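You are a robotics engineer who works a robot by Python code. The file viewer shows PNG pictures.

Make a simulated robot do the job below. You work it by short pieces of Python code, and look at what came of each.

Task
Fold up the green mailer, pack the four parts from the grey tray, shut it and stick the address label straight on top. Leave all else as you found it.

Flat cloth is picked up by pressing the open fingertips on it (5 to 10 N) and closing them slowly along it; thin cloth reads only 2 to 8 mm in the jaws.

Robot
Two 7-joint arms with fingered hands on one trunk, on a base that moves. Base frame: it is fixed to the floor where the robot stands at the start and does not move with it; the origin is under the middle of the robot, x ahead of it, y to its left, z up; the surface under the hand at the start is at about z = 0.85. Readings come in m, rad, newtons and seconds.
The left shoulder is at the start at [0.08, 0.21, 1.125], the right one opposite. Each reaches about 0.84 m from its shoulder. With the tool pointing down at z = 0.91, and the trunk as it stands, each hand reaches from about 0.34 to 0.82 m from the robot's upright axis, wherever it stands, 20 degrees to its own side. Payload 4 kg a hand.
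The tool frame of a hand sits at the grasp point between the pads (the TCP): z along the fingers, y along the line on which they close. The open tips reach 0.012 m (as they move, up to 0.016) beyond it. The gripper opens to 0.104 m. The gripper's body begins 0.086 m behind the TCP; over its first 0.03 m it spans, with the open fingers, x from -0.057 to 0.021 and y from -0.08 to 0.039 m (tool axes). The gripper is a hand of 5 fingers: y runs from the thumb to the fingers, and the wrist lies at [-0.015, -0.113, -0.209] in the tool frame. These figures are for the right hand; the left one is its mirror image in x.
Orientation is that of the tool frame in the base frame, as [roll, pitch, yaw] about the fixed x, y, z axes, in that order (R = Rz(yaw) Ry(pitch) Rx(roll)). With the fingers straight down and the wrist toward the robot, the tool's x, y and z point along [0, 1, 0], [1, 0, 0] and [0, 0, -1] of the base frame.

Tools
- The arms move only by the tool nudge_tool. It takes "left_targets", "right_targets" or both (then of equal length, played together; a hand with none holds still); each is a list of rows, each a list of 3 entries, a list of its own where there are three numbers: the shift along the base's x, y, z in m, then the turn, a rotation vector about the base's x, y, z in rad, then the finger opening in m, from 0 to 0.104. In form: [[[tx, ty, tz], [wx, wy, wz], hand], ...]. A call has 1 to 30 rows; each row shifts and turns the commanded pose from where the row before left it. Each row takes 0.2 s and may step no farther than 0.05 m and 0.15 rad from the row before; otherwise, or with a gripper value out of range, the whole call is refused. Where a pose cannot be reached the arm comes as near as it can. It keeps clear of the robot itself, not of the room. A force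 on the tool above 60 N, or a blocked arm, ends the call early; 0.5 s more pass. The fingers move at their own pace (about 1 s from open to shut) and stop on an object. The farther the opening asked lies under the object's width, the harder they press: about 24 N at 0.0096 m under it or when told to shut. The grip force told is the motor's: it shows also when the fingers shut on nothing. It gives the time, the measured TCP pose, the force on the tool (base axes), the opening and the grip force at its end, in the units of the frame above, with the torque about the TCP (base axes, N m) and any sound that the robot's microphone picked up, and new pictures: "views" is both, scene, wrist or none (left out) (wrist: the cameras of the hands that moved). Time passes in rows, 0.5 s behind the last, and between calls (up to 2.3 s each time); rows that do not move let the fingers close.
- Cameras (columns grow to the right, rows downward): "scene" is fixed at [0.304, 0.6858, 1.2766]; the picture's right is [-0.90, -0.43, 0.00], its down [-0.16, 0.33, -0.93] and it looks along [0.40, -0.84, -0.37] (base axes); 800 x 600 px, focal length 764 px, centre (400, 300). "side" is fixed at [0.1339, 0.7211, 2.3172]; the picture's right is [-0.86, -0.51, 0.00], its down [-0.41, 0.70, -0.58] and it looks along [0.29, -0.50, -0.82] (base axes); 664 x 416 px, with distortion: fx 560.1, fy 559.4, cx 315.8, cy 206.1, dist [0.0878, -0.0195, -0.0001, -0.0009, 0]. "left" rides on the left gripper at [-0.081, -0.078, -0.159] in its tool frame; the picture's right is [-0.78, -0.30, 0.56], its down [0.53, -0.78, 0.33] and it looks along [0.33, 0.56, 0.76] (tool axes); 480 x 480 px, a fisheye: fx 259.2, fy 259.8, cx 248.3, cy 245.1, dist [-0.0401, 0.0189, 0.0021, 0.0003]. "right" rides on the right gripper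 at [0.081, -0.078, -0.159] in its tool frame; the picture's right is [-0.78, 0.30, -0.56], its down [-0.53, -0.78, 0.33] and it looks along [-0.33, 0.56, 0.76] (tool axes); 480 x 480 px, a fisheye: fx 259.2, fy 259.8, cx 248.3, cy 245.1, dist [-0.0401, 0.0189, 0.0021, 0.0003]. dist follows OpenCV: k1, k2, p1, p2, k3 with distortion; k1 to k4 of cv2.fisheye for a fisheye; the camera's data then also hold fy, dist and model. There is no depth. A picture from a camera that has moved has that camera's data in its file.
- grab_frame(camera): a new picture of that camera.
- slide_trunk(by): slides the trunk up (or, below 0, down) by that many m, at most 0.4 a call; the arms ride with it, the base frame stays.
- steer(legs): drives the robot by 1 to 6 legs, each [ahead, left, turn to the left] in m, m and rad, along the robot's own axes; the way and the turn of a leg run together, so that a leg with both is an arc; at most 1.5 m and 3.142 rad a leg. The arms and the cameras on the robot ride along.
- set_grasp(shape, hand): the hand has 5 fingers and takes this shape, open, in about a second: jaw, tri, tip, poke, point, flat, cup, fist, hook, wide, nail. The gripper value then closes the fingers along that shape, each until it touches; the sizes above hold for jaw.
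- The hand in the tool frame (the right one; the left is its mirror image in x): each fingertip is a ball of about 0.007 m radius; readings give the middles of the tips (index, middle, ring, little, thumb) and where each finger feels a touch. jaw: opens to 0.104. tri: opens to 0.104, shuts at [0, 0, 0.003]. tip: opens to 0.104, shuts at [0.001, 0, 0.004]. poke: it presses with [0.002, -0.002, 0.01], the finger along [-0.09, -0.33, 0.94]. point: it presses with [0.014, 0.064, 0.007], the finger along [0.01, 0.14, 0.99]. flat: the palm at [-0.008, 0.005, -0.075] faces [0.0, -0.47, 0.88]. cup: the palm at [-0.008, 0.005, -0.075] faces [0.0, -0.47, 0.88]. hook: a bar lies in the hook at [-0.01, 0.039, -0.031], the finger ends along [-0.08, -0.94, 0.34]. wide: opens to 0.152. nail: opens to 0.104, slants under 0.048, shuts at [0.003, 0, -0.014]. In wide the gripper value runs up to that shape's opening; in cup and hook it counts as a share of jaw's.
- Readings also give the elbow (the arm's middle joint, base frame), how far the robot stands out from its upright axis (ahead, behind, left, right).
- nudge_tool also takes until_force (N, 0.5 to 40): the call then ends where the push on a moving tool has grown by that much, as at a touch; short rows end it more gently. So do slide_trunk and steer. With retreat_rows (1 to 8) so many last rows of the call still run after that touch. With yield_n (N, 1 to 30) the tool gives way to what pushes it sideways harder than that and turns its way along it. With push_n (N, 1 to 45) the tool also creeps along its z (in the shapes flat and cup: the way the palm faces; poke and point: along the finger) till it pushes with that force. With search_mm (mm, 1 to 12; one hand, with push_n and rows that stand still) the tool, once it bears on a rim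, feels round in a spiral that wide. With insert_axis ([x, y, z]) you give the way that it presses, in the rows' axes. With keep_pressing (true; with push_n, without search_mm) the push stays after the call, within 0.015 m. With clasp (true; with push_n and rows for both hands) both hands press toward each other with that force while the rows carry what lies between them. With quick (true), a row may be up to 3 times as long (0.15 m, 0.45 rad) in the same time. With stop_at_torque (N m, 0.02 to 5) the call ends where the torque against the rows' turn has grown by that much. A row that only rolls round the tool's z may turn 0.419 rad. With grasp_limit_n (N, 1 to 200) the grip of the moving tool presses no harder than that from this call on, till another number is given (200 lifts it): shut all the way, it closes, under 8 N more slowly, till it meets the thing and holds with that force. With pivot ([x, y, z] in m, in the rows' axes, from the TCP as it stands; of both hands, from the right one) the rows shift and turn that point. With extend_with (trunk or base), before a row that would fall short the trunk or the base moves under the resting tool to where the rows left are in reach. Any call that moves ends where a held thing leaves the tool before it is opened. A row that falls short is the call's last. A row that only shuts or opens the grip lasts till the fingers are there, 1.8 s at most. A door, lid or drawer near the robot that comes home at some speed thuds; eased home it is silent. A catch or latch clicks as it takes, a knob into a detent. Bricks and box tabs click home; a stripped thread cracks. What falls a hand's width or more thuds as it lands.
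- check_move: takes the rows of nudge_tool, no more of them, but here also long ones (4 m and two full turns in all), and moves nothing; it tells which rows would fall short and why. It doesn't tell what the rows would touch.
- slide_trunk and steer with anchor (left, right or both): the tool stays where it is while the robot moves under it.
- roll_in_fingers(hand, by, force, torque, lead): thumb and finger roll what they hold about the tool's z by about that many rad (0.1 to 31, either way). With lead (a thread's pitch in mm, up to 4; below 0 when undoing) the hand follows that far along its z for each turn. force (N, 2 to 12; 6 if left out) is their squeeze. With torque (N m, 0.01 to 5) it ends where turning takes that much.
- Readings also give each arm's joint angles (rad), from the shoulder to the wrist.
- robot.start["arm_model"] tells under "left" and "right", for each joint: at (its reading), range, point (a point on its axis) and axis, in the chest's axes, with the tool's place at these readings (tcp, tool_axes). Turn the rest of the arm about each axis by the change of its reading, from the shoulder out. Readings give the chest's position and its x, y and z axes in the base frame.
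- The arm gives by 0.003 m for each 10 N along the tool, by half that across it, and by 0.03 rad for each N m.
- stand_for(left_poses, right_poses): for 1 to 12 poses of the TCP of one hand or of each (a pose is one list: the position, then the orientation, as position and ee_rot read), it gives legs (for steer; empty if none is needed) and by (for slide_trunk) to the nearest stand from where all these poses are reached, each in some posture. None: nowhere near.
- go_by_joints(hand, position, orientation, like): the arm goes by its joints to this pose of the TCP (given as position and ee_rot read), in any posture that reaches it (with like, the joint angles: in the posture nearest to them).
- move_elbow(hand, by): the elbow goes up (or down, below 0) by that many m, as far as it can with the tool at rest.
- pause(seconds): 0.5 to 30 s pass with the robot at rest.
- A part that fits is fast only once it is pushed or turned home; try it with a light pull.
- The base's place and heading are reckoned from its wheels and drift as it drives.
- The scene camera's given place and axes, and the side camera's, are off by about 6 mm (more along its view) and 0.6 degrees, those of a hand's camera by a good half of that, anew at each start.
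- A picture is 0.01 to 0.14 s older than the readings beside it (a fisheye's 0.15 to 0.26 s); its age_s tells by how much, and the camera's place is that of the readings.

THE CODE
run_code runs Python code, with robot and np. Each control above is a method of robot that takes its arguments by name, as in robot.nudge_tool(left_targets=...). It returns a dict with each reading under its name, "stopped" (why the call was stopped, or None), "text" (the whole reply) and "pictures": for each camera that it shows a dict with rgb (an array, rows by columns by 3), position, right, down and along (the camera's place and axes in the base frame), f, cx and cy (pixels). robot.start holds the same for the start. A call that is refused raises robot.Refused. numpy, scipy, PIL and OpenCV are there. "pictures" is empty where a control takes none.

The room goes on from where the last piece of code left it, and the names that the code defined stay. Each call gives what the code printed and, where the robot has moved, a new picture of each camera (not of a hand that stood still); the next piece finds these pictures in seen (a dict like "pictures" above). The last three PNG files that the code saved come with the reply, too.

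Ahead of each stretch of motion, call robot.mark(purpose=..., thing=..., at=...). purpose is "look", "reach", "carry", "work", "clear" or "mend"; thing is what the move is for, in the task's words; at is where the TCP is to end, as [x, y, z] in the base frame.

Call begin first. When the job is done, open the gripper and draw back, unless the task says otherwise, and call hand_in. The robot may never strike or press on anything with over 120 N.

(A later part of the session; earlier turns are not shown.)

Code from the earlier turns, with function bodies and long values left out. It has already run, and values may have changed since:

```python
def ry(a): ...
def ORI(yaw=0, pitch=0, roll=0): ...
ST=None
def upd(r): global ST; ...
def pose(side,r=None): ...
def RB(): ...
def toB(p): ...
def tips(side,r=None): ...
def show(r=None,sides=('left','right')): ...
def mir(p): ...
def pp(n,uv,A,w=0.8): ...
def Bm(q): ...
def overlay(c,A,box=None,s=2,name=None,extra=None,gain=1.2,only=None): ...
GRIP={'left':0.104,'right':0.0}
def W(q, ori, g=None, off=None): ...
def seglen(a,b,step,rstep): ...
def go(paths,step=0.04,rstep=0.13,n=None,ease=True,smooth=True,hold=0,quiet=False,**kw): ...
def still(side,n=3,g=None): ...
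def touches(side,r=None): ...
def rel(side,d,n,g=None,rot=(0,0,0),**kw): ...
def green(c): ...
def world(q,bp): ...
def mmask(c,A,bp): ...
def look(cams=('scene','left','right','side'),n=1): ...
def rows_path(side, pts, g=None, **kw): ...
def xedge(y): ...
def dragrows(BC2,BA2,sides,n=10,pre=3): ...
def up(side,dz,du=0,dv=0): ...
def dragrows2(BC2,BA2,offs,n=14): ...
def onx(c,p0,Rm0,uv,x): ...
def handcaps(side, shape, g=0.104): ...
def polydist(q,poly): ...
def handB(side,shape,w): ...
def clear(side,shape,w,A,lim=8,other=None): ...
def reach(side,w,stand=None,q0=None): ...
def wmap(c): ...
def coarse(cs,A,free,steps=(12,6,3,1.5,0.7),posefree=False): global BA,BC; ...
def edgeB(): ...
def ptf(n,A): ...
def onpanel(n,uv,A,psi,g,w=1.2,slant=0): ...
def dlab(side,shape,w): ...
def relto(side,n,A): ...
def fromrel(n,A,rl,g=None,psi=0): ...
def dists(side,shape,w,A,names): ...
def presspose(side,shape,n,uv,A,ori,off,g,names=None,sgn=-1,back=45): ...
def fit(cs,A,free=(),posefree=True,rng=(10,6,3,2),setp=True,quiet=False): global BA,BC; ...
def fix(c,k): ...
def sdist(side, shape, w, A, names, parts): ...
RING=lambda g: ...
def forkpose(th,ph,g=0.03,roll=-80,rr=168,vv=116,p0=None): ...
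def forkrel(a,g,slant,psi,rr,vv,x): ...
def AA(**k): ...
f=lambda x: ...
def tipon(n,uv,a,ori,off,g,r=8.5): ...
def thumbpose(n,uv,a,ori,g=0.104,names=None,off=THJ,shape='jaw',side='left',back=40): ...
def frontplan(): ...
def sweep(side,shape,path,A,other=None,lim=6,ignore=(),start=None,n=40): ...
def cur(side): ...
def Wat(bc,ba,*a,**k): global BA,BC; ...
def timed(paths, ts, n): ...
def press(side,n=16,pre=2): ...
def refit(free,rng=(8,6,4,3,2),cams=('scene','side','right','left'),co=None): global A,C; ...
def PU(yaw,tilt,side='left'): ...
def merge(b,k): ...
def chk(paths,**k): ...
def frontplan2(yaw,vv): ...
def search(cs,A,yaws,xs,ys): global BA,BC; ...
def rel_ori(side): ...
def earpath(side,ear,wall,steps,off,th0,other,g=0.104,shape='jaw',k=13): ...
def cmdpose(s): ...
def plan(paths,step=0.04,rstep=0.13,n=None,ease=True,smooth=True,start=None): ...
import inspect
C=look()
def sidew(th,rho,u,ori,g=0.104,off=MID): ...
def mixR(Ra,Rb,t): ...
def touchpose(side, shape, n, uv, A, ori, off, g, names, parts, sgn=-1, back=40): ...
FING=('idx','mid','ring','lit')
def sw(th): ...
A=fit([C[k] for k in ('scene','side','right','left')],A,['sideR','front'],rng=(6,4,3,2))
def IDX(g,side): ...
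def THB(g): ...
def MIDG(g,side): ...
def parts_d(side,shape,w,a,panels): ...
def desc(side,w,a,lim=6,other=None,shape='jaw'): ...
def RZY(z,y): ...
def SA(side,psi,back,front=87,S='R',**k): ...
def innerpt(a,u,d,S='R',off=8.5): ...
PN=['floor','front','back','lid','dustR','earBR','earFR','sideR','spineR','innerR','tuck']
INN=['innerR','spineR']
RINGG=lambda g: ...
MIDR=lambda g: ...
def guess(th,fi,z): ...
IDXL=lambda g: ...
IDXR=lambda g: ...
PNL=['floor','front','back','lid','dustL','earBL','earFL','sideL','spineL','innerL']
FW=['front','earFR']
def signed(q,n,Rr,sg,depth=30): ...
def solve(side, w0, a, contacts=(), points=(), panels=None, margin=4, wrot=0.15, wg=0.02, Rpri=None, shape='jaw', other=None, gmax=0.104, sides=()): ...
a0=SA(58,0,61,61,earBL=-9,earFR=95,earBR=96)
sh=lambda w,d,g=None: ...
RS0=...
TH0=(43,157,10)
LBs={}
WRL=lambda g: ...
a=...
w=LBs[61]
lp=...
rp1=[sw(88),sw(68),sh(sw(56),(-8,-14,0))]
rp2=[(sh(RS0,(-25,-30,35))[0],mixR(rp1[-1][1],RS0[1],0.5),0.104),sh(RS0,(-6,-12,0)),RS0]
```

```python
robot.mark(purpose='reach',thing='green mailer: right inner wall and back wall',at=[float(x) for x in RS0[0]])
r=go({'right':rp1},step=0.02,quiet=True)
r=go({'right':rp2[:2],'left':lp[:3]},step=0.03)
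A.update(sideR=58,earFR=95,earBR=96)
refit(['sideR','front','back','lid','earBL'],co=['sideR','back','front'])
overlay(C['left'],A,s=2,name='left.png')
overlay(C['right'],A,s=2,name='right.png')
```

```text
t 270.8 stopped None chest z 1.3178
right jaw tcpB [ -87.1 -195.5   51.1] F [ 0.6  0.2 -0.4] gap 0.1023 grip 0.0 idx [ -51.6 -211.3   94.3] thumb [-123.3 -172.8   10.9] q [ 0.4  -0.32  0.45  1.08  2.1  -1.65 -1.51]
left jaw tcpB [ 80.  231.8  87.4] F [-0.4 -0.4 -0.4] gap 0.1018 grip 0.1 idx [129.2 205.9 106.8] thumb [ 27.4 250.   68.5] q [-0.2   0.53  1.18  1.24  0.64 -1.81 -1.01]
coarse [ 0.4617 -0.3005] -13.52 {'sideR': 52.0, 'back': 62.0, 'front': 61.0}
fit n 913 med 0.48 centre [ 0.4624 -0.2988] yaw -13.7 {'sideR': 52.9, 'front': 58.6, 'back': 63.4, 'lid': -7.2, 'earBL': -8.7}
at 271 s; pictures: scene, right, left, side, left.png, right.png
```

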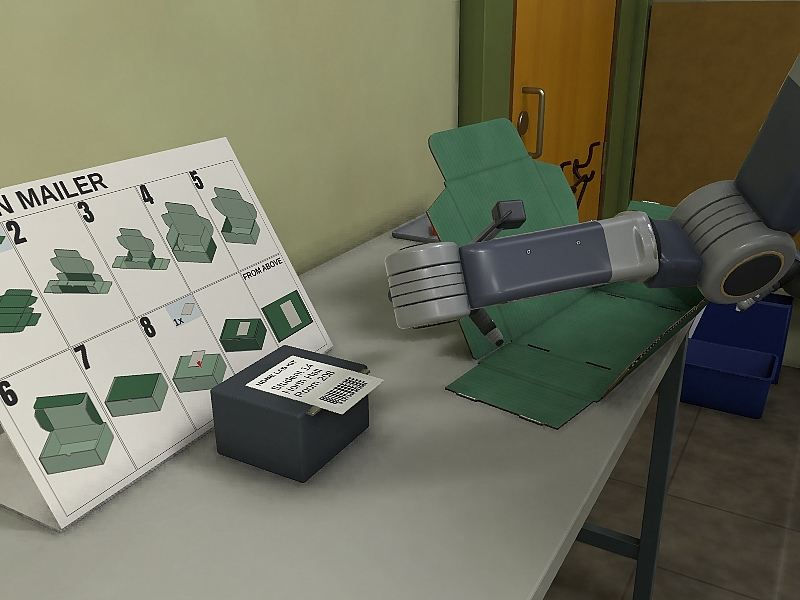

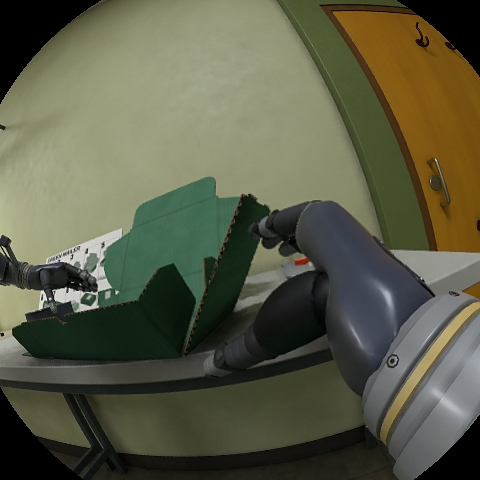

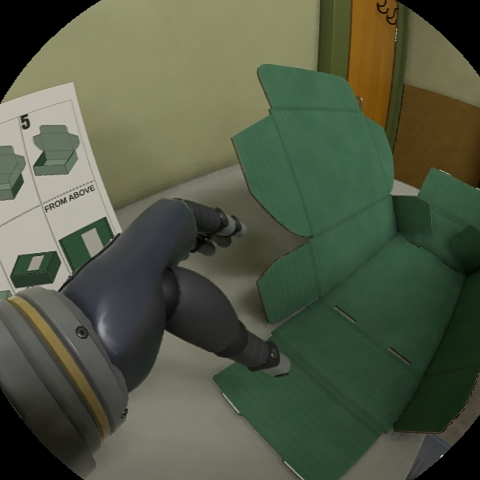

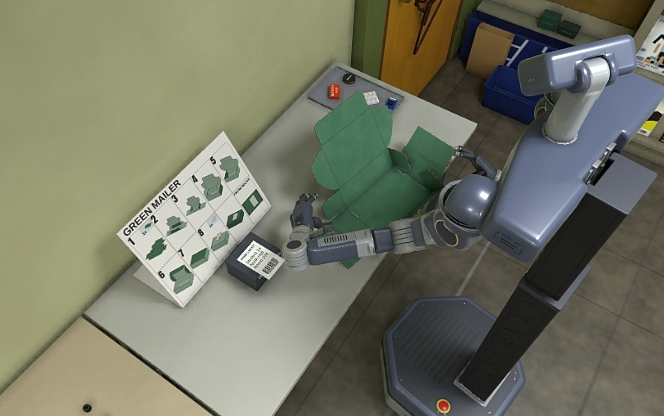

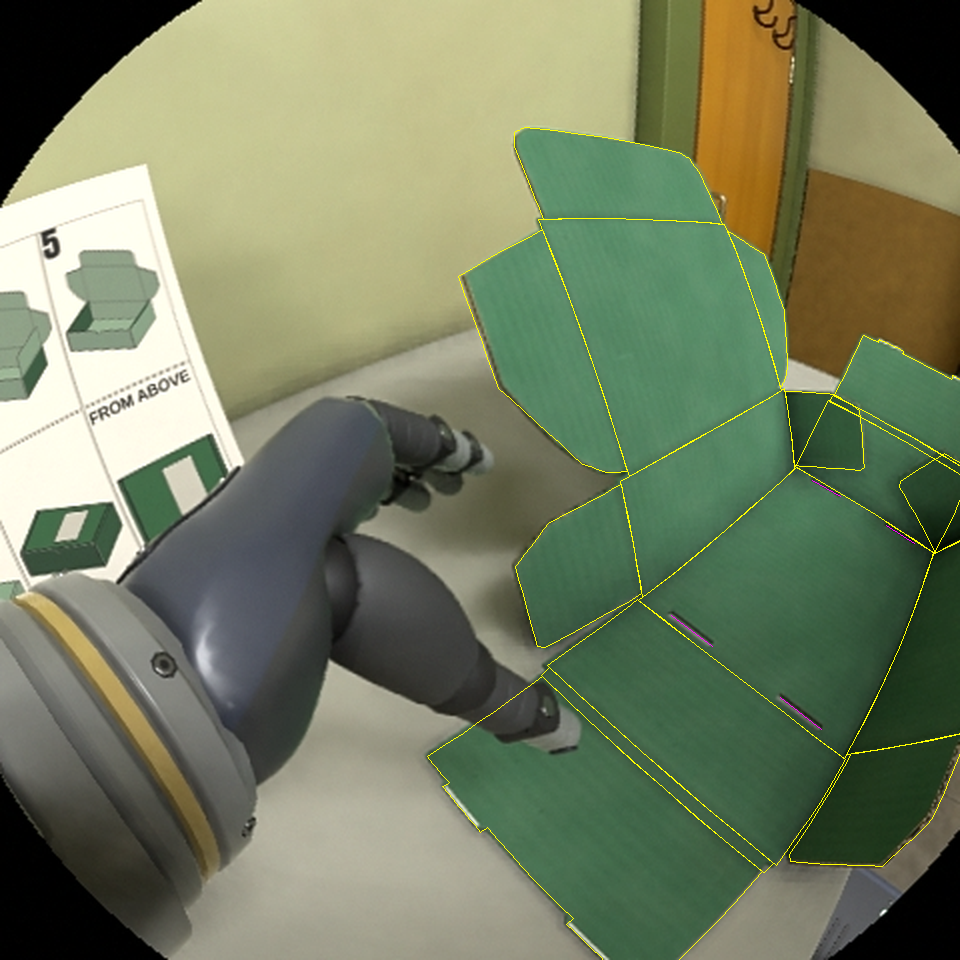

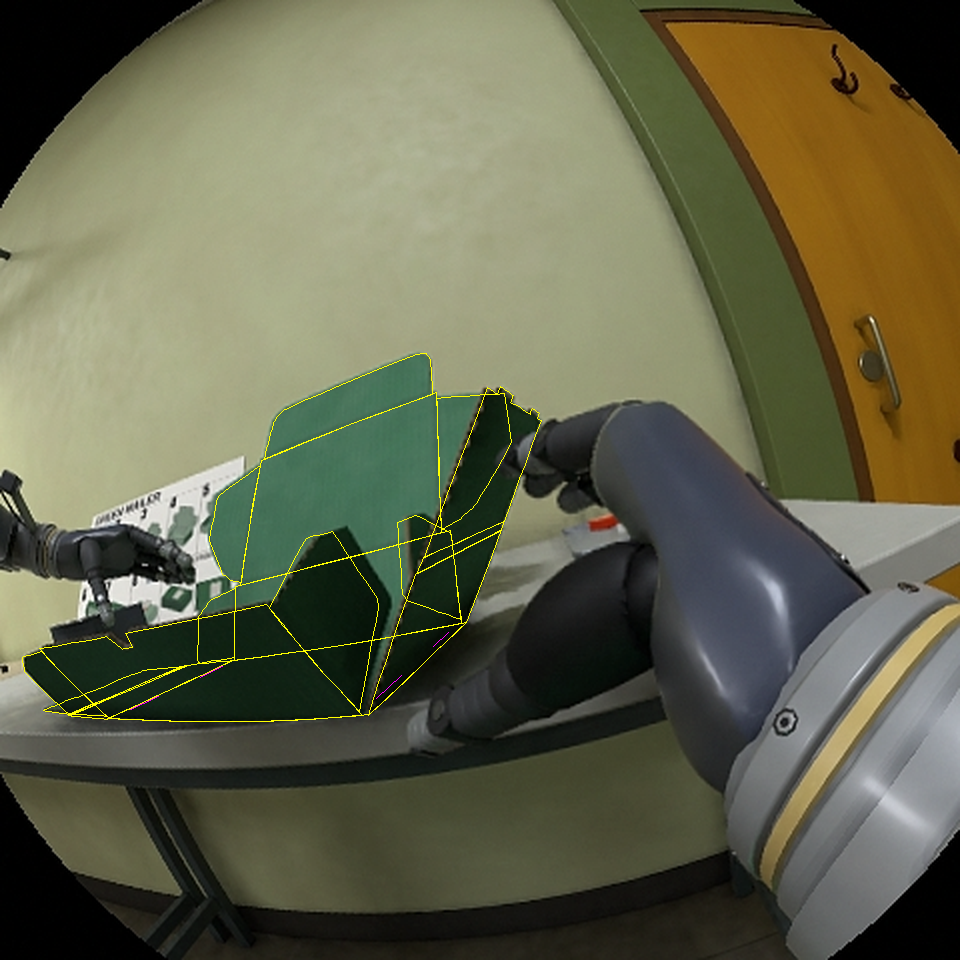

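```python
print(ST['left_elbow'] if 'left_elbow' in ST else [k for k in ST if 'elbow' in k])
w=LBs[61]
r=go({'left':lp[3:]+[sh(w,(0,0,1))]},step=0.02,quiet=True)
press('left',18,pre=1); show(sides=('left',)); touches('left')
print(np.round(toB(tips('left'))*1e3))
```

```text
[0.3193, -0.0799, 1.0565]
t 273.9 stopped None chest z 1.3186
left jaw tcpB [ 96.8 140.5  27.8] F [ 2.2  1.2 16.4] gap 0.0976 grip 0.2 idx [143.8 117.8  45. ] thumb [ 43.4 151.7  12.2] q [-0.51  0.44  1.28  1.14  0.75 -1.48 -1.05]
  > left_mean force: [3.27, 2.87, 15.08]
  > left_touch: [-, -, -, -, [0.0001, -0.064, 0.0073]]
  > right_mean force: [0.1, 0.32, -0.08]
touch [None, None, None, None, [0.0001, -0.064, 0.0073]]
touch in box mm [array([ 38.8, 154.7,   3.8])]
[[144. 118.  45.]
 [153. 128.  35.]
 [161. 142.  27.]
 [165. 163.  29.]
 [ 43. 152.  12.]]
at 274 s; pictures: scene, left, side
```

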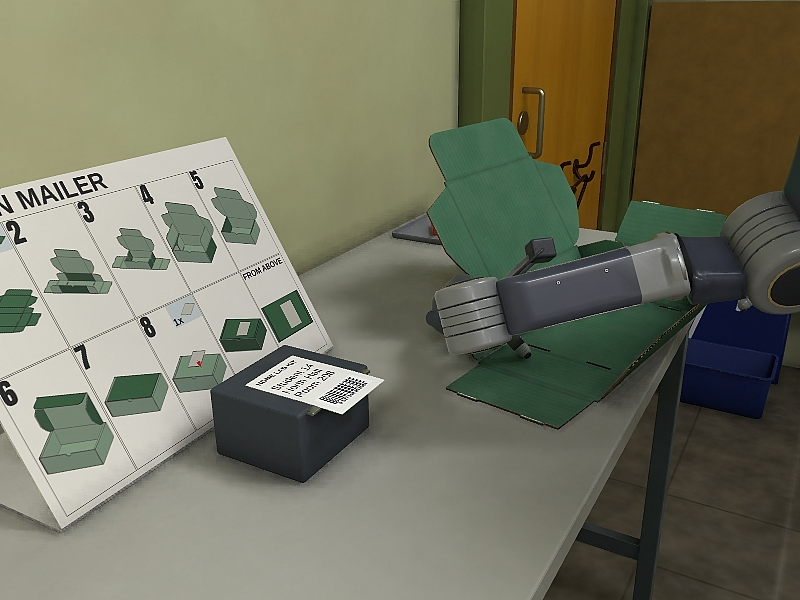

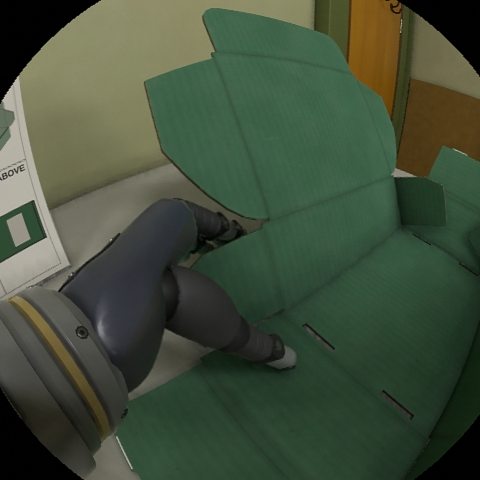

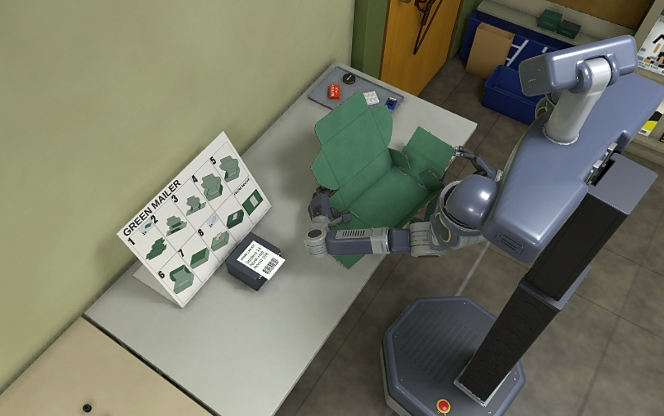

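```python
rows=plan({'left':[LBs[75],LBs[88]]},n=11,ease=False,start={'left':LBs[61]})['left_targets']
rows+=[[[0,0,0],[0,0,0],rows[-1][2]]]*3
robot.mark(purpose='work',thing='green mailer: back wall upright',at=[float(x) for x in LBs[88][0]])
r=upd(robot.nudge_tool(left_targets=rows,push_n=20,keep_pressing=True,insert_axis=[0,0,-1])); GRIP['left']=rows[-1][2]
show(sides=('left',)); touches('left'); print(np.round(toB(tips('left'))*1e3))
A.update(back=82,earBL=10)
refit(['sideR','front','back','lid','earBL'],co=['back','lid','earBL'])
overlay(C['left'],A,s=2,name='left.png')
overlay(C['right'],A,s=2,name='right.png')
```

```text
t 277.2 stopped None chest z 1.3182
left jaw tcpB [ 70.6 137.7  17.5] F [-0.3  0.9 10.2] gap 0.046 grip 5.5 idx [ 89.1 116.5  32.3] thumb [ 53.1 142.2  11. ] q [-0.45  0.4   1.22  1.08  0.85 -1.6  -1.4 ]
  > left_mean force: [2.61, -4.65, 19.96]
  > left_touch: [[-0.012, 0.0319, -0.0443], -, -, -, [-0.0027, -0.0181, 0.0102]]
  > right_mean force: [0.02, 0.11, -0.19]
touch [[-0.012, 0.0319, -0.0443], None, None, None, [-0.0027, -0.0181, 0.0102]]
touch in box mm [array([ 84. , 145.5,  71.2]), array([ 56. , 138.1,   2.5])]
[[ 89. 116.  32.]
 [102. 125.  26.]
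 [115. 135.  22.]
 [126. 151.  23.]
 [ 53. 142.  11.]]
coarse [ 0.4624 -0.2988] -13.7 {'back': 106.0, 'lid': -31.2, 'earBL': -26.0}
fit n 751 med 0.58 centre [ 0.4625 -0.3051] yaw -13.0 {'sideR': 51.7, 'front': 59.3, 'back': 91.9, 'lid': -9.7, 'earBL': -6.8}
at 277 s; pictures: scene, left, side, left.png, right.png
```

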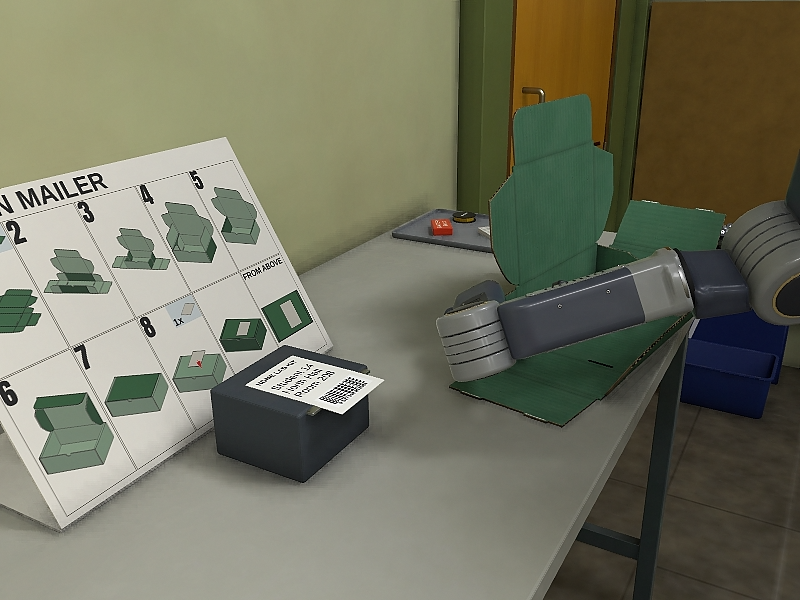

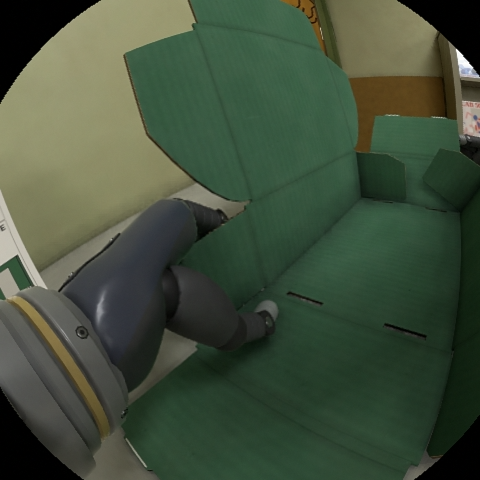

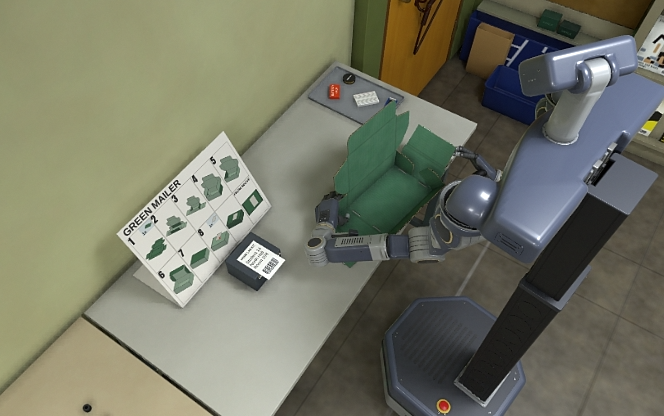

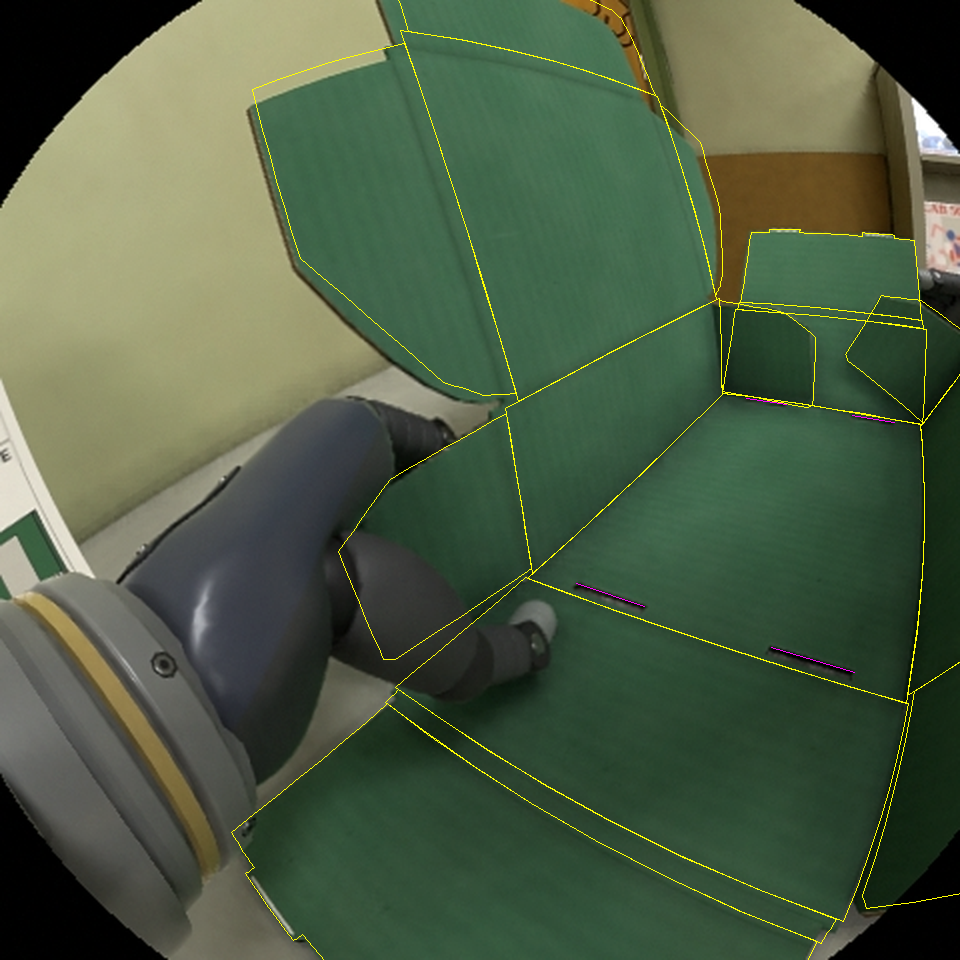

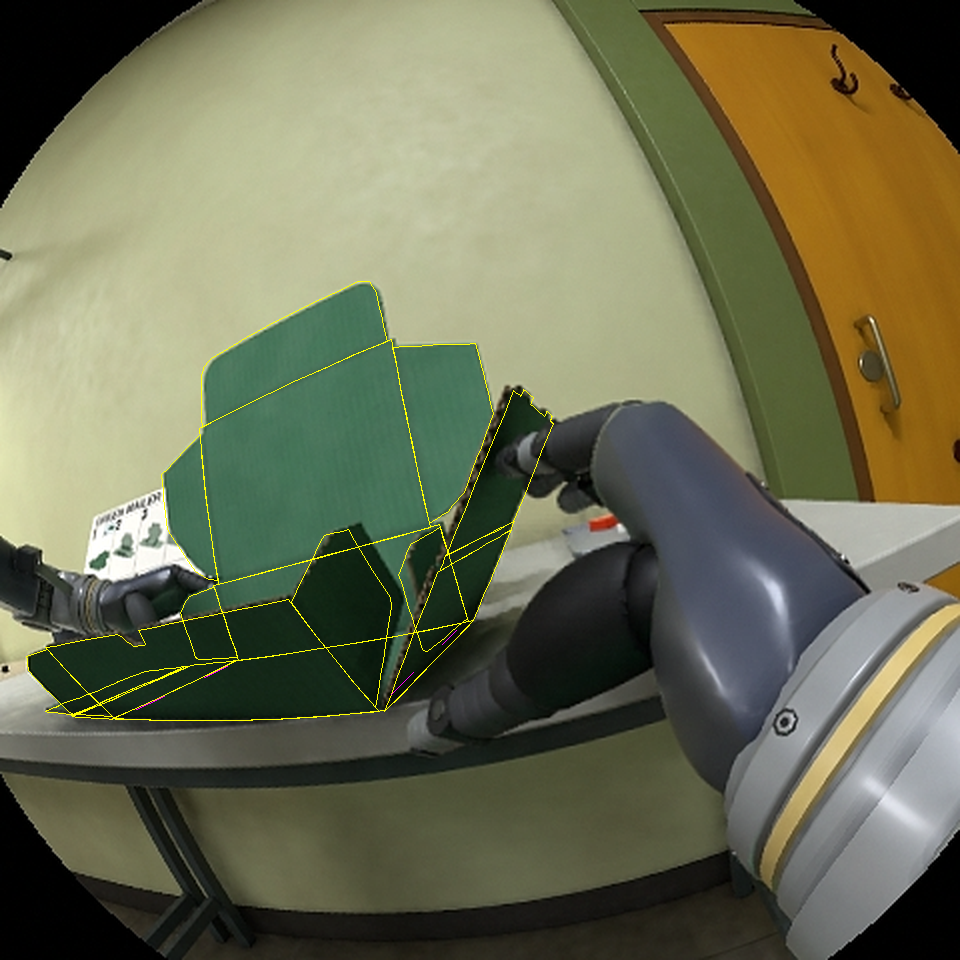

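```python
A=fit([C[k] for k in ('scene','side','right')],A,['sideR','front','back','lid'],rng=(4,3,2))
A['earBL']=-3
PA=[]
R1=RZY((0.6,0.77,-0.2),(0.66,-0.33,0.68))
for th,psi in ((52,0),(62,3),(73,6)):
    a=SA(th,psi,90,59); t=innerpt(a,-46,40)
    w=solve('right',W(innerpt(a,-46,40,off=20),R1,0.104,IDXR(0.104)),a,contacts=[(FING,INN,0,-1)],points=[(IDXR,t,(0.3,0.2,0.2))],panels=PN,margin=6,wrot=0.3,wg=1,sides=[(('th',),['front'],-1)])
    PA.append(w); print(th); desc('right',w,a,10)
for fr,gap,u in ((59,3,-44),(73,0,-46),(87,0,-47)):
    a=SA(84,8,90,fr); t=innerpt(a,u,40); ut=-79-58/np.tan(np.radians(fr))-14-gap
    w=guess((ut,-104,58),innerpt(a,u,40,off=16),(0.6,0.76,-0.25))
    w=solve('right',w,a,contacts=[(('th',),FW,gap,-1),(FING,INN,0,-1)],points=[(THB,(ut,-104,58),(0.0,0.5,0.25)),(IDXR,t,(0.15,0.15,0.15))],panels=PN,margin=5,wrot=0.12)
    PA.append(w); print('front',fr); desc('right',w,a,8)
```

```text
fit n 678 med 0.59 centre [ 0.4625 -0.3056] yaw -12.95 {'sideR': 52.1, 'front': 59.4, 'back': 93.0, 'lid': -11.1}
52
 g104 th[-122 -168    6] idx[ -46 -204   91] ring[ -32 -225   68] z[ 0.6   0.77 -0.2 ] y[ 0.65 -0.33  0.68] e0.000 q[ 1.  -0.3  0.2  1.1  1.8 -1.8 -1.5] 
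     innerR:idx1 -0;
62
 g104 th[-122 -150   20] idx[ -46 -185  105] ring[ -32 -206   82] z[ 0.6   0.77 -0.2 ] y[ 0.65 -0.33  0.68] e0.000 q[ 1.  -0.3  0.1  1.2  1.8 -1.7 -1.4] 
     innerR:idx1 -0;
73
 g104 th[-122 -126   31] idx[ -46 -162  116] ring[ -32 -183   93] z[ 0.6   0.77 -0.2 ] y[ 0.65 -0.33  0.68] e0.000 q[ 1.  -0.4  0.   1.3  1.8 -1.7 -1.4] 
     innerR:idx1 -0;
front 59
 g95 th[-127 -104   58] idx[ -45 -138  122] ring[ -34 -158   97] z[ 0.56  0.78 -0.29] y[ 0.76 -0.35  0.55] e0.000 q[ 1.  -0.6  0.   1.5  1.8 -1.5 -1.3] 
     innerR:idx1 0; front:th2 3; front:th1 4; earFR:th1 5; earFR:th2 5; innerR:mid1 8;
front 73
 g79 th[-106 -104   58] idx[ -45 -138  122] ring[ -33 -159   97] z[ 0.64  0.74 -0.21] y[ 0.66 -0.4   0.63] e0.000 q[ 1.1 -0.6 -0.   1.4  1.8 -1.6 -1.4] 
     innerR:idx1 -0; front:th2 0; earFR:th1 5; front:th1 6; earFR:th2 6;
front 87
 g71 th[ -91 -104   58] idx[ -44 -138  122] ring[ -31 -160   98] z[ 0.7   0.7  -0.13] y[ 0.57 -0.44  0.69] e0.000 q[ 1.2 -0.5 -0.1  1.3  1.9 -1.6 -1.5] 
     innerR:idx1 -0; front:th2 0; earFR:th2 7;
at 277 s; pictures: none, as the robot has not moved
```

```python
chk({'right':PA})
robot.mark(purpose='work',thing='green mailer: right side wall and front wall upright',at=[float(x) for x in PA[-1][0]])
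r=go({'right':PA[:4]},step=0.014,hold=2); touches('right'); show(sides=('left',))
A.update(sideR=84,spineR=4,innerR=4)
refit(['sideR','spineR','front','back','lid'],cams=('scene','side','right'))
overlay(C['left'],A,s=2,name='left.png')
overlay(C['right'],A,s=2,name='right.png')
```

```text
6 rows: every row is in reach
t 280.5 stopped None chest z 1.3185
right jaw tcpB [ -86.9 -123.7   89.4] F [ 1.  -1.5 -1.2] gap 0.0961 grip 0.0 idx [ -45.  -136.9  122.8] thumb [-127.1 -102.1   58.2] q [ 0.41 -0.61  0.18  1.54  2.12 -1.22 -1.39]
  > left_mean force: [-0.45, 4.77, 19.19]
  > left_touch: [[-0.01, 0.0229, 0.0046], -, -, -, [-0.0051, -0.0146, 0.0079]]
  > right_mean force: [0.0, -0.53, -0.29]
  > right_touch: [[0.0086, 0.0528, 0.0089], -, -, -, -]
touch [[0.0086, 0.0528, 0.0089], None, None, None, None]
touch in box mm [array([ -44.7, -130.6,  122.7])]
t 280.5 stopped None chest z 1.3185
left jaw tcpB [ 71.4 146.6  13.8] F [-1.3  4.7 19.2] gap 0.0368 grip 0.5 idx [ 86.5 127.3  27.1] thumb [ 54.6 149.3  10.9] q [-0.42  0.4   1.22  1.05  0.84 -1.6  -1.42]
  > left_mean force: [-0.45, 4.77, 19.19]
  > left_touch: [[-0.01, 0.0229, 0.0046], -, -, -, [-0.0051, -0.0146, 0.0079]]
  > right_mean force: [0.0, -0.53, -0.29]
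  > right_touch: [[0.0086, 0.0528, 0.0089], -, -, -, -]
fit n 616 med 0.65 centre [ 0.4644 -0.3054] yaw -13.11 {'sideR': 84.7, 'spineR': 2.4, 'front': 60.8, 'back': 94.8, 'lid': -9.1}
at 281 s; pictures: scene, right, left, side, left.png, right.png
```

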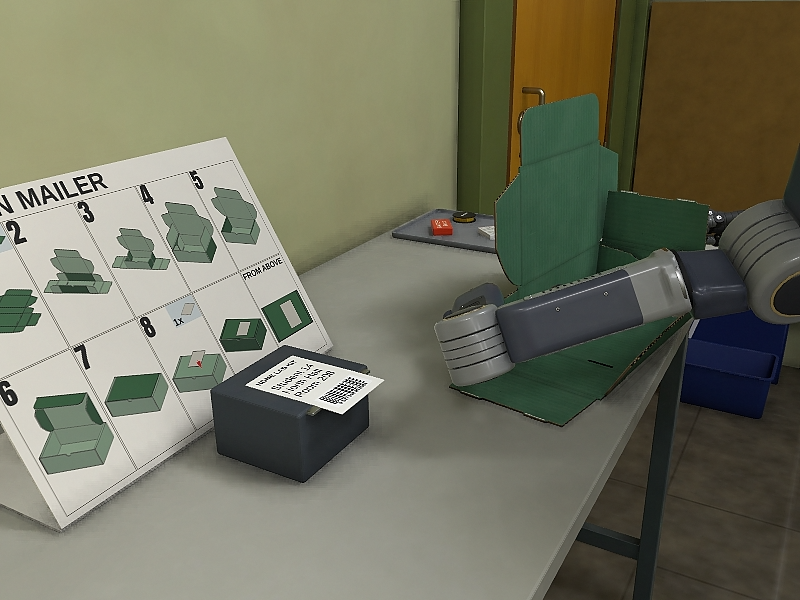

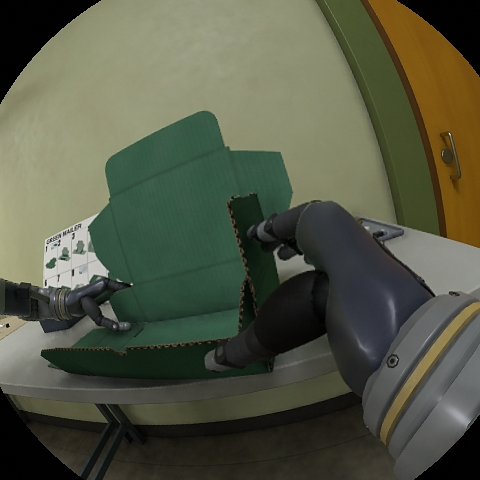

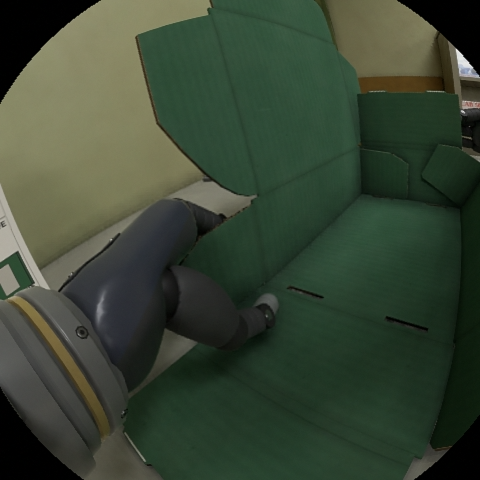

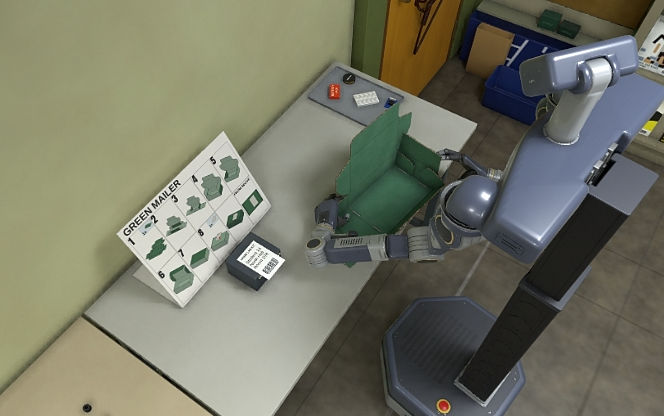

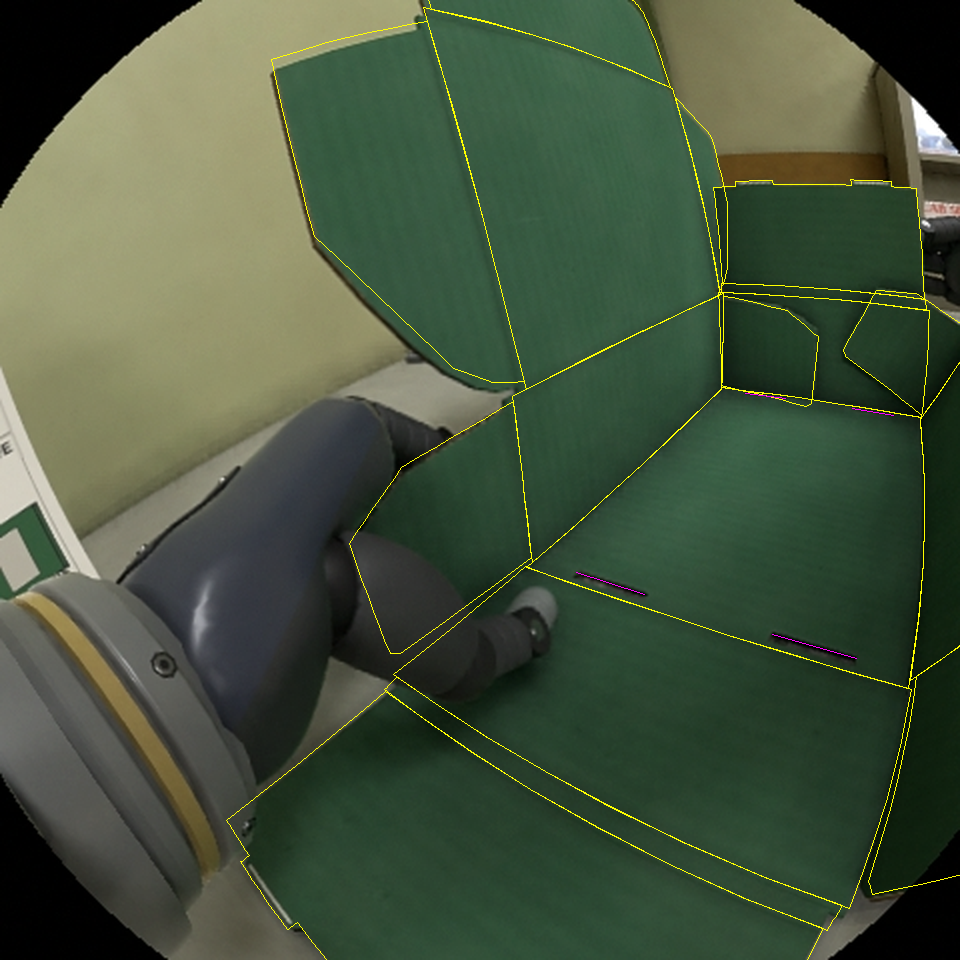

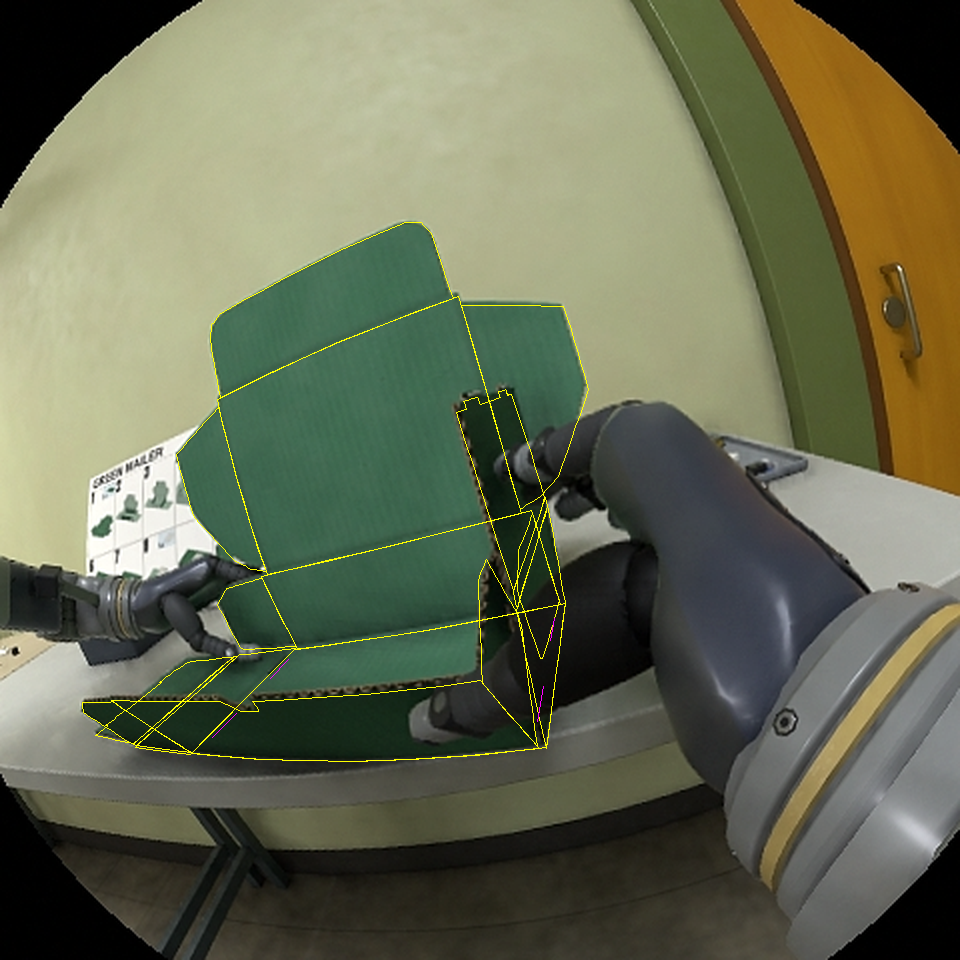

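```python
g=GRIP['left']+0.005
r=upd(robot.nudge_tool(left_targets=[[[0,0,0],[0,0,0],g]]*4,push_n=18,keep_pressing=True,insert_axis=[0,0,-1])); GRIP['left']=g
show(sides=('left',))
r=go({'right':PA[4:]},n=8,ease=False,hold=3); touches('right'); show(sides=('left',))
A.update(front=86,back=91)
refit(['sideR','spineR','front','back','lid'],cams=('scene','side','right'))
overlay(C['left'],A,s=2,name='left.png')
overlay(C['right'],A,s=2,name='right.png')
```

```text
t 282.9 stopped None chest z 1.3187
left jaw tcpB [ 69.5 141.8  19.4] F [ 1.9 -3.2  7.5] gap 0.0422 grip 1.5 idx [ 85.9 121.6  33.6] thumb [ 51.2 147.2  11.4] q [-0.45  0.39  1.22  1.08  0.86 -1.59 -1.4 ]
  > left_mean force: [2.98, -4.12, 16.96]
  > left_touch: [[-0.0093, 0.0236, 0.0039], -, -, -, [-0.0005, -0.0194, 0.0106]]
  > right_mean force: [-0.15, -0.59, 0.17]
  > right_touch: [[0.0086, 0.051, 0.0086], -, -, -, -]
t 285.7 stopped None chest z 1.3179
right jaw tcpB [ -69.4 -123.4   87.4] F [-0.9  0.3  0.2] gap 0.0637 grip 2.5 idx [ -47.6 -133.8  117.4] thumb [ -90.3 -103.3   60.3] q [ 0.4  -0.53  0.08  1.34  2.4  -1.31 -1.72]
  > left_mean force: [0.05, 2.35, 16.69]
  > left_touch: [[-0.01, 0.024, 0.0039], -, -, -, [-0.004, -0.017, 0.0086]]
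  > right_mean force: [-0.94, 0.16, -0.13]
  > right_touch: [[0.0091, 0.0357, 0.0089], -, -, -, [-0.0026, -0.0353, 0.0078]]
touch [[0.0091, 0.0357, 0.0089], None, None, None, [-0.0026, -0.0353, 0.0078]]
touch in box mm [array([ -46.6, -127.6,  117.3]), array([ -83.3, -104. ,   60.2])]
t 285.7 stopped None chest z 1.3179
left jaw tcpB [ 69.2 145.   16.8] F [-0.   1.9 17.1] gap 0.0395 grip 0.6 idx [ 85.6 125.5  30.4] thumb [ 51.6 149.4  13.1] q [-0.43  0.4   1.21  1.06  0.85 -1.59 -1.41]
  > left_mean force: [0.05, 2.35, 16.69]
  > left_touch: [[-0.01, 0.024, 0.0039], -, -, -, [-0.004, -0.017, 0.0086]]
  > right_mean force: [-0.94, 0.16, -0.13]
  > right_touch: [[0.0091, 0.0357, 0.0089], -, -, -, [-0.0026, -0.0353, 0.0078]]
fit n 594 med 0.43 centre [ 0.4654 -0.3066] yaw -11.84 {'sideR': 85.9, 'spineR': 1.8, 'front': 87.8, 'back': 91.4, 'lid': -6.4}
at 286 s; pictures: scene, right, side, left.png, right.png
```

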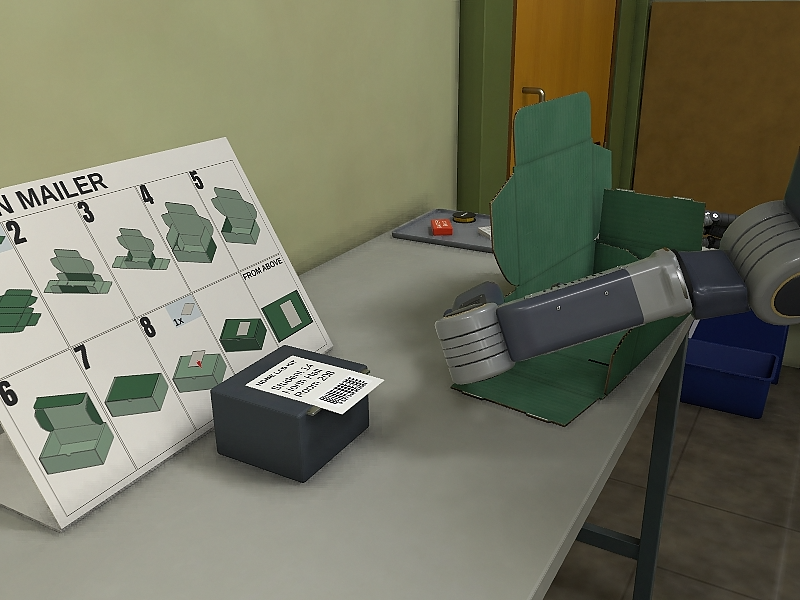

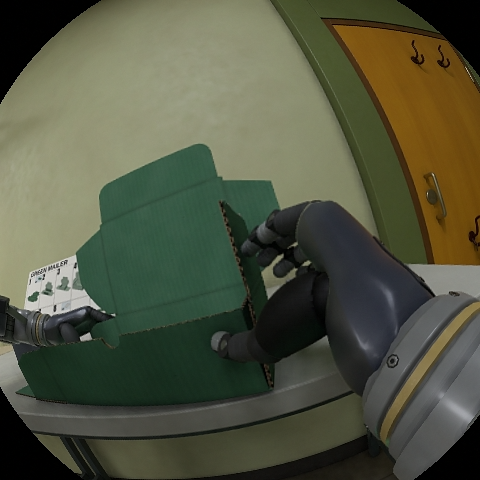

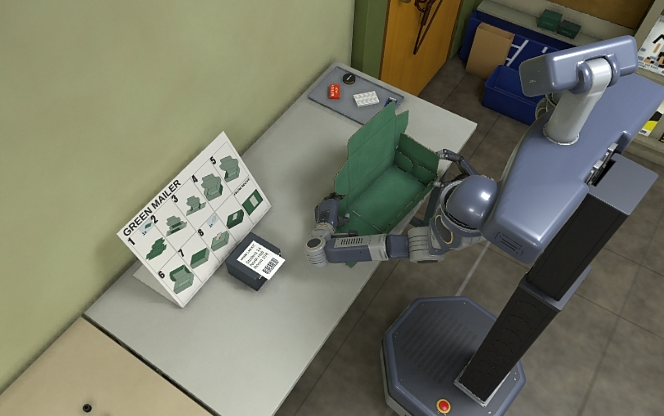

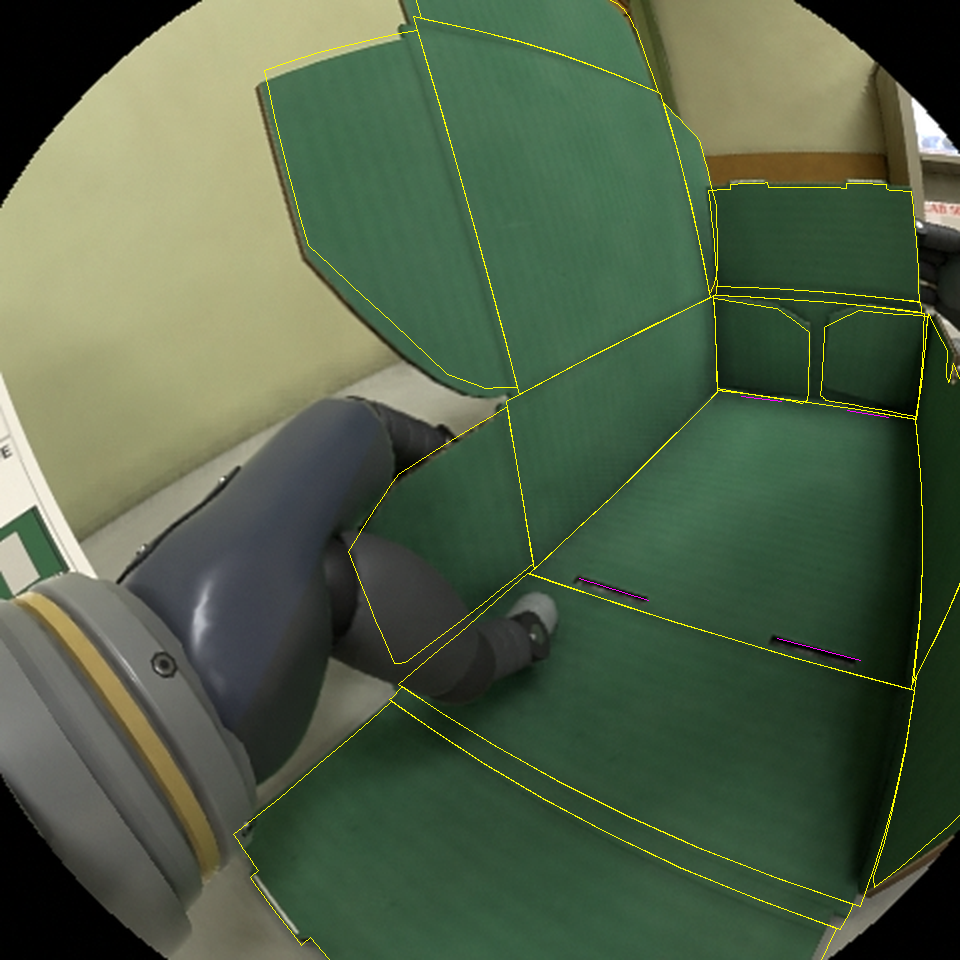

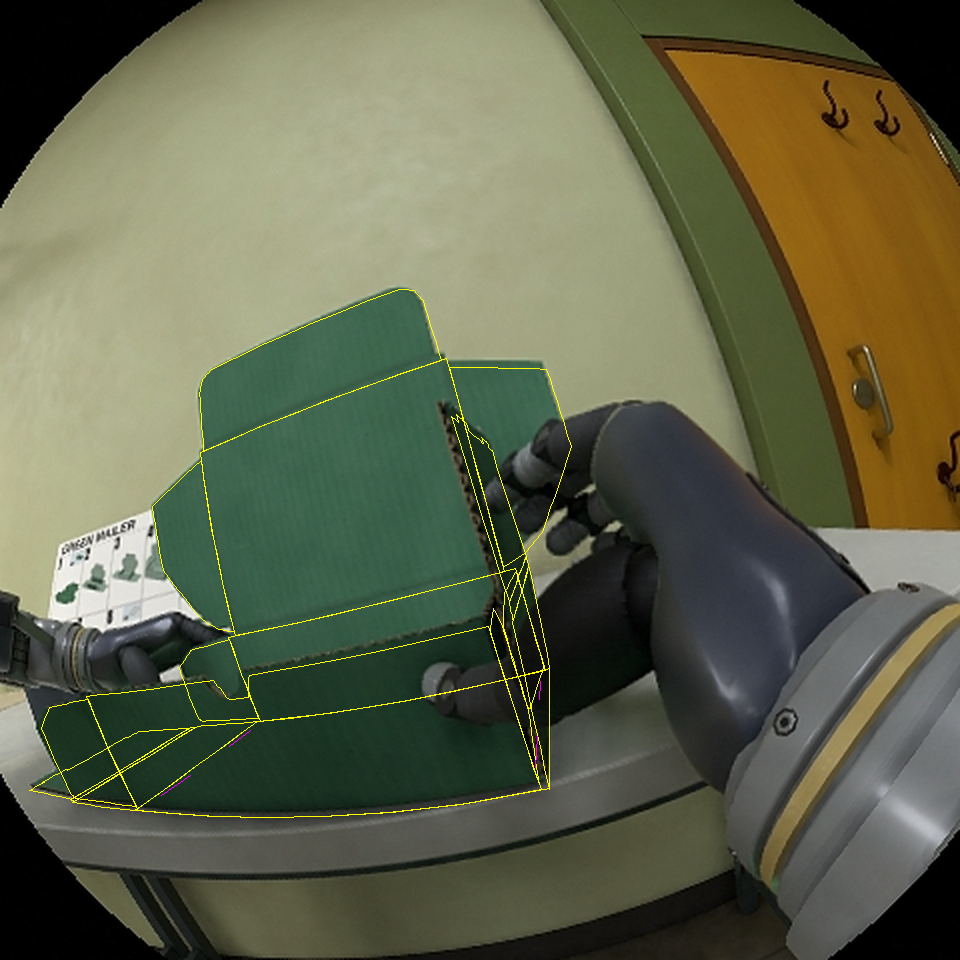

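```python
p,Rm=pose('right'); print(np.round((tips('right')-p)@Rm*1e3,1), GRIP)
p,Rm=pose('left'); print(np.round((tips('left')-p)@Rm*1e3,1))
GA=0.066; FB={}
for psi,u,d,z in ((10,-46,37,(0.68,0.71,-0.17)),(25,-45,41,(0.6,0.73,-0.33)),(45,-44,46,(0.45,0.72,-0.52)),(70,-42,50,(0.25,0.64,-0.72)),(95,-38,52,(0.12,0.47,-0.87)),(115,-34,54,(0.08,0.25,-0.96)),(135,-30,54,(0.08,0.03,-1))):
    a=SA(89,psi,90,87); t=innerpt(a,u,d)
    th=np.array((-95,-104,58.)); fi=innerpt(a,u,d,off=14); w=W(th,RZY(z,fi-th),GA,THB(GA))
    w=solve('right',w,a,contacts=[(('th',),FW,0,-1),(FING,INN,0,-1)],points=[(THB,(-90,-104,57),(0.02,0.5,0.25)),(IDXR,t,(0.03,0.15,0.15))],panels=PN,margin=4,wrot=0.12,wg=3)
    FB[psi]=w; print(psi); desc('right',w,a,7)
```

```text
[[  6.2  37.8   3.8]
 [-11.3  38.5   4.3]
 [-27.3  35.7   0.2]
 [-42.2  37.2 -11.9]
 [  0.9 -39.6   3.4]] {'left': 0.06649836623955886, 'right': 0.07057619659041141}
[[ -5.8  28.1   3.8]
 [ 10.1  27.9   4.7]
 [ 26.6  23.3  -0.9]
 [ 42.4  25.4 -11.7]
 [ -8.  -16.7  -0.8]]
10
 g66 th[ -91 -104   57] idx[ -46 -126  121] ring[ -31 -150  100] z[ 0.66  0.72 -0.2 ] y[ 0.58 -0.33  0.74] e0.000 q[ 1.1 -0.5 -0.1  1.4  1.9 -1.6 -1.6] 
     front:th2 -0; innerR:idx1 0;
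25
 g66 th[ -91 -104   57] idx[ -44 -114  123] ring[ -28 -139  106] z[ 0.61  0.73 -0.31] y[ 0.61 -0.18  0.78] e0.000 q[ 1.  -0.5 -0.1  1.4  1.8 -1.6 -1.6] 
     innerR:idx1 -0; front:th2 0; innerR:mid1 6;
45
 g66 th[ -91 -104   57] idx[-41 -95 121] ring[ -23 -121  108] z[ 0.49  0.73 -0.47] y[0.65 0.05 0.76] e0.000 q[ 0.8 -0.4 -0.   1.6  1.7 -1.5 -1.6] 
     innerR:idx1 -0; front:th2 0; innerR:mid1 2; earFR:th1 6; front:th1 6; earFR:th2 6;
70
 g66 th[ -91 -104   57] idx[-36 -75 110] ring[ -16 -100  100] z[ 0.32  0.66 -0.68] y[0.71 0.3  0.63] e0.000 q[ 0.6 -0.4  0.   1.7  1.5 -1.4 -1.4] 
     innerR:mid1 -0; front:th2 0; earFR:th1 2; innerR:idx1 2; innerR:ring1 2; front:th1 2; earFR:th2 4; sideR:th1 6;
95
 g66 th[ -91 -104   57] idx[-30 -62  91] ring[-11 -90  86] z[ 0.21  0.43 -0.88] y[0.79 0.45 0.41] e0.000 q[ 0.3 -0.4  0.1  1.9  1.1 -1.2 -1.1] 
     innerR:ring1 -0; front:th1 0; front:th2 0; innerR:mid1 1; earFR:th1 2; earFR:th2 4; sideR:th1 7; innerR:idx1 7;
115
 g66 th[ -92 -104   57] idx[-27 -59  73] ring[ -9 -88  74] z[ 0.15  0.15 -0.98] y[0.84 0.5  0.2 ] e0.000 q[ 0.1 -0.4 -0.   2.1  0.6 -1.  -0.7] 
     innerR:ring1 -0; front:th1 0; front:th2 2; innerR:mid1 3; earFR:th1 5;
135
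 g66 th[ -94 -104   56] idx[-24 -63  55] ring[ -8 -92  64] z[ 0.08 -0.14 -0.99] y[0.89 0.45 0.01] e0.000 q[ 0.  -0.4 -0.3  2.1 -0.1 -1.1 -0.3] 
     innerR:ring1 -0; front:th1 0; front:th2 3; innerR:mid1 5; innerR:lit1 5; spineR:lit1 7;
at 286 s; pictures: none, as the robot has not moved
```

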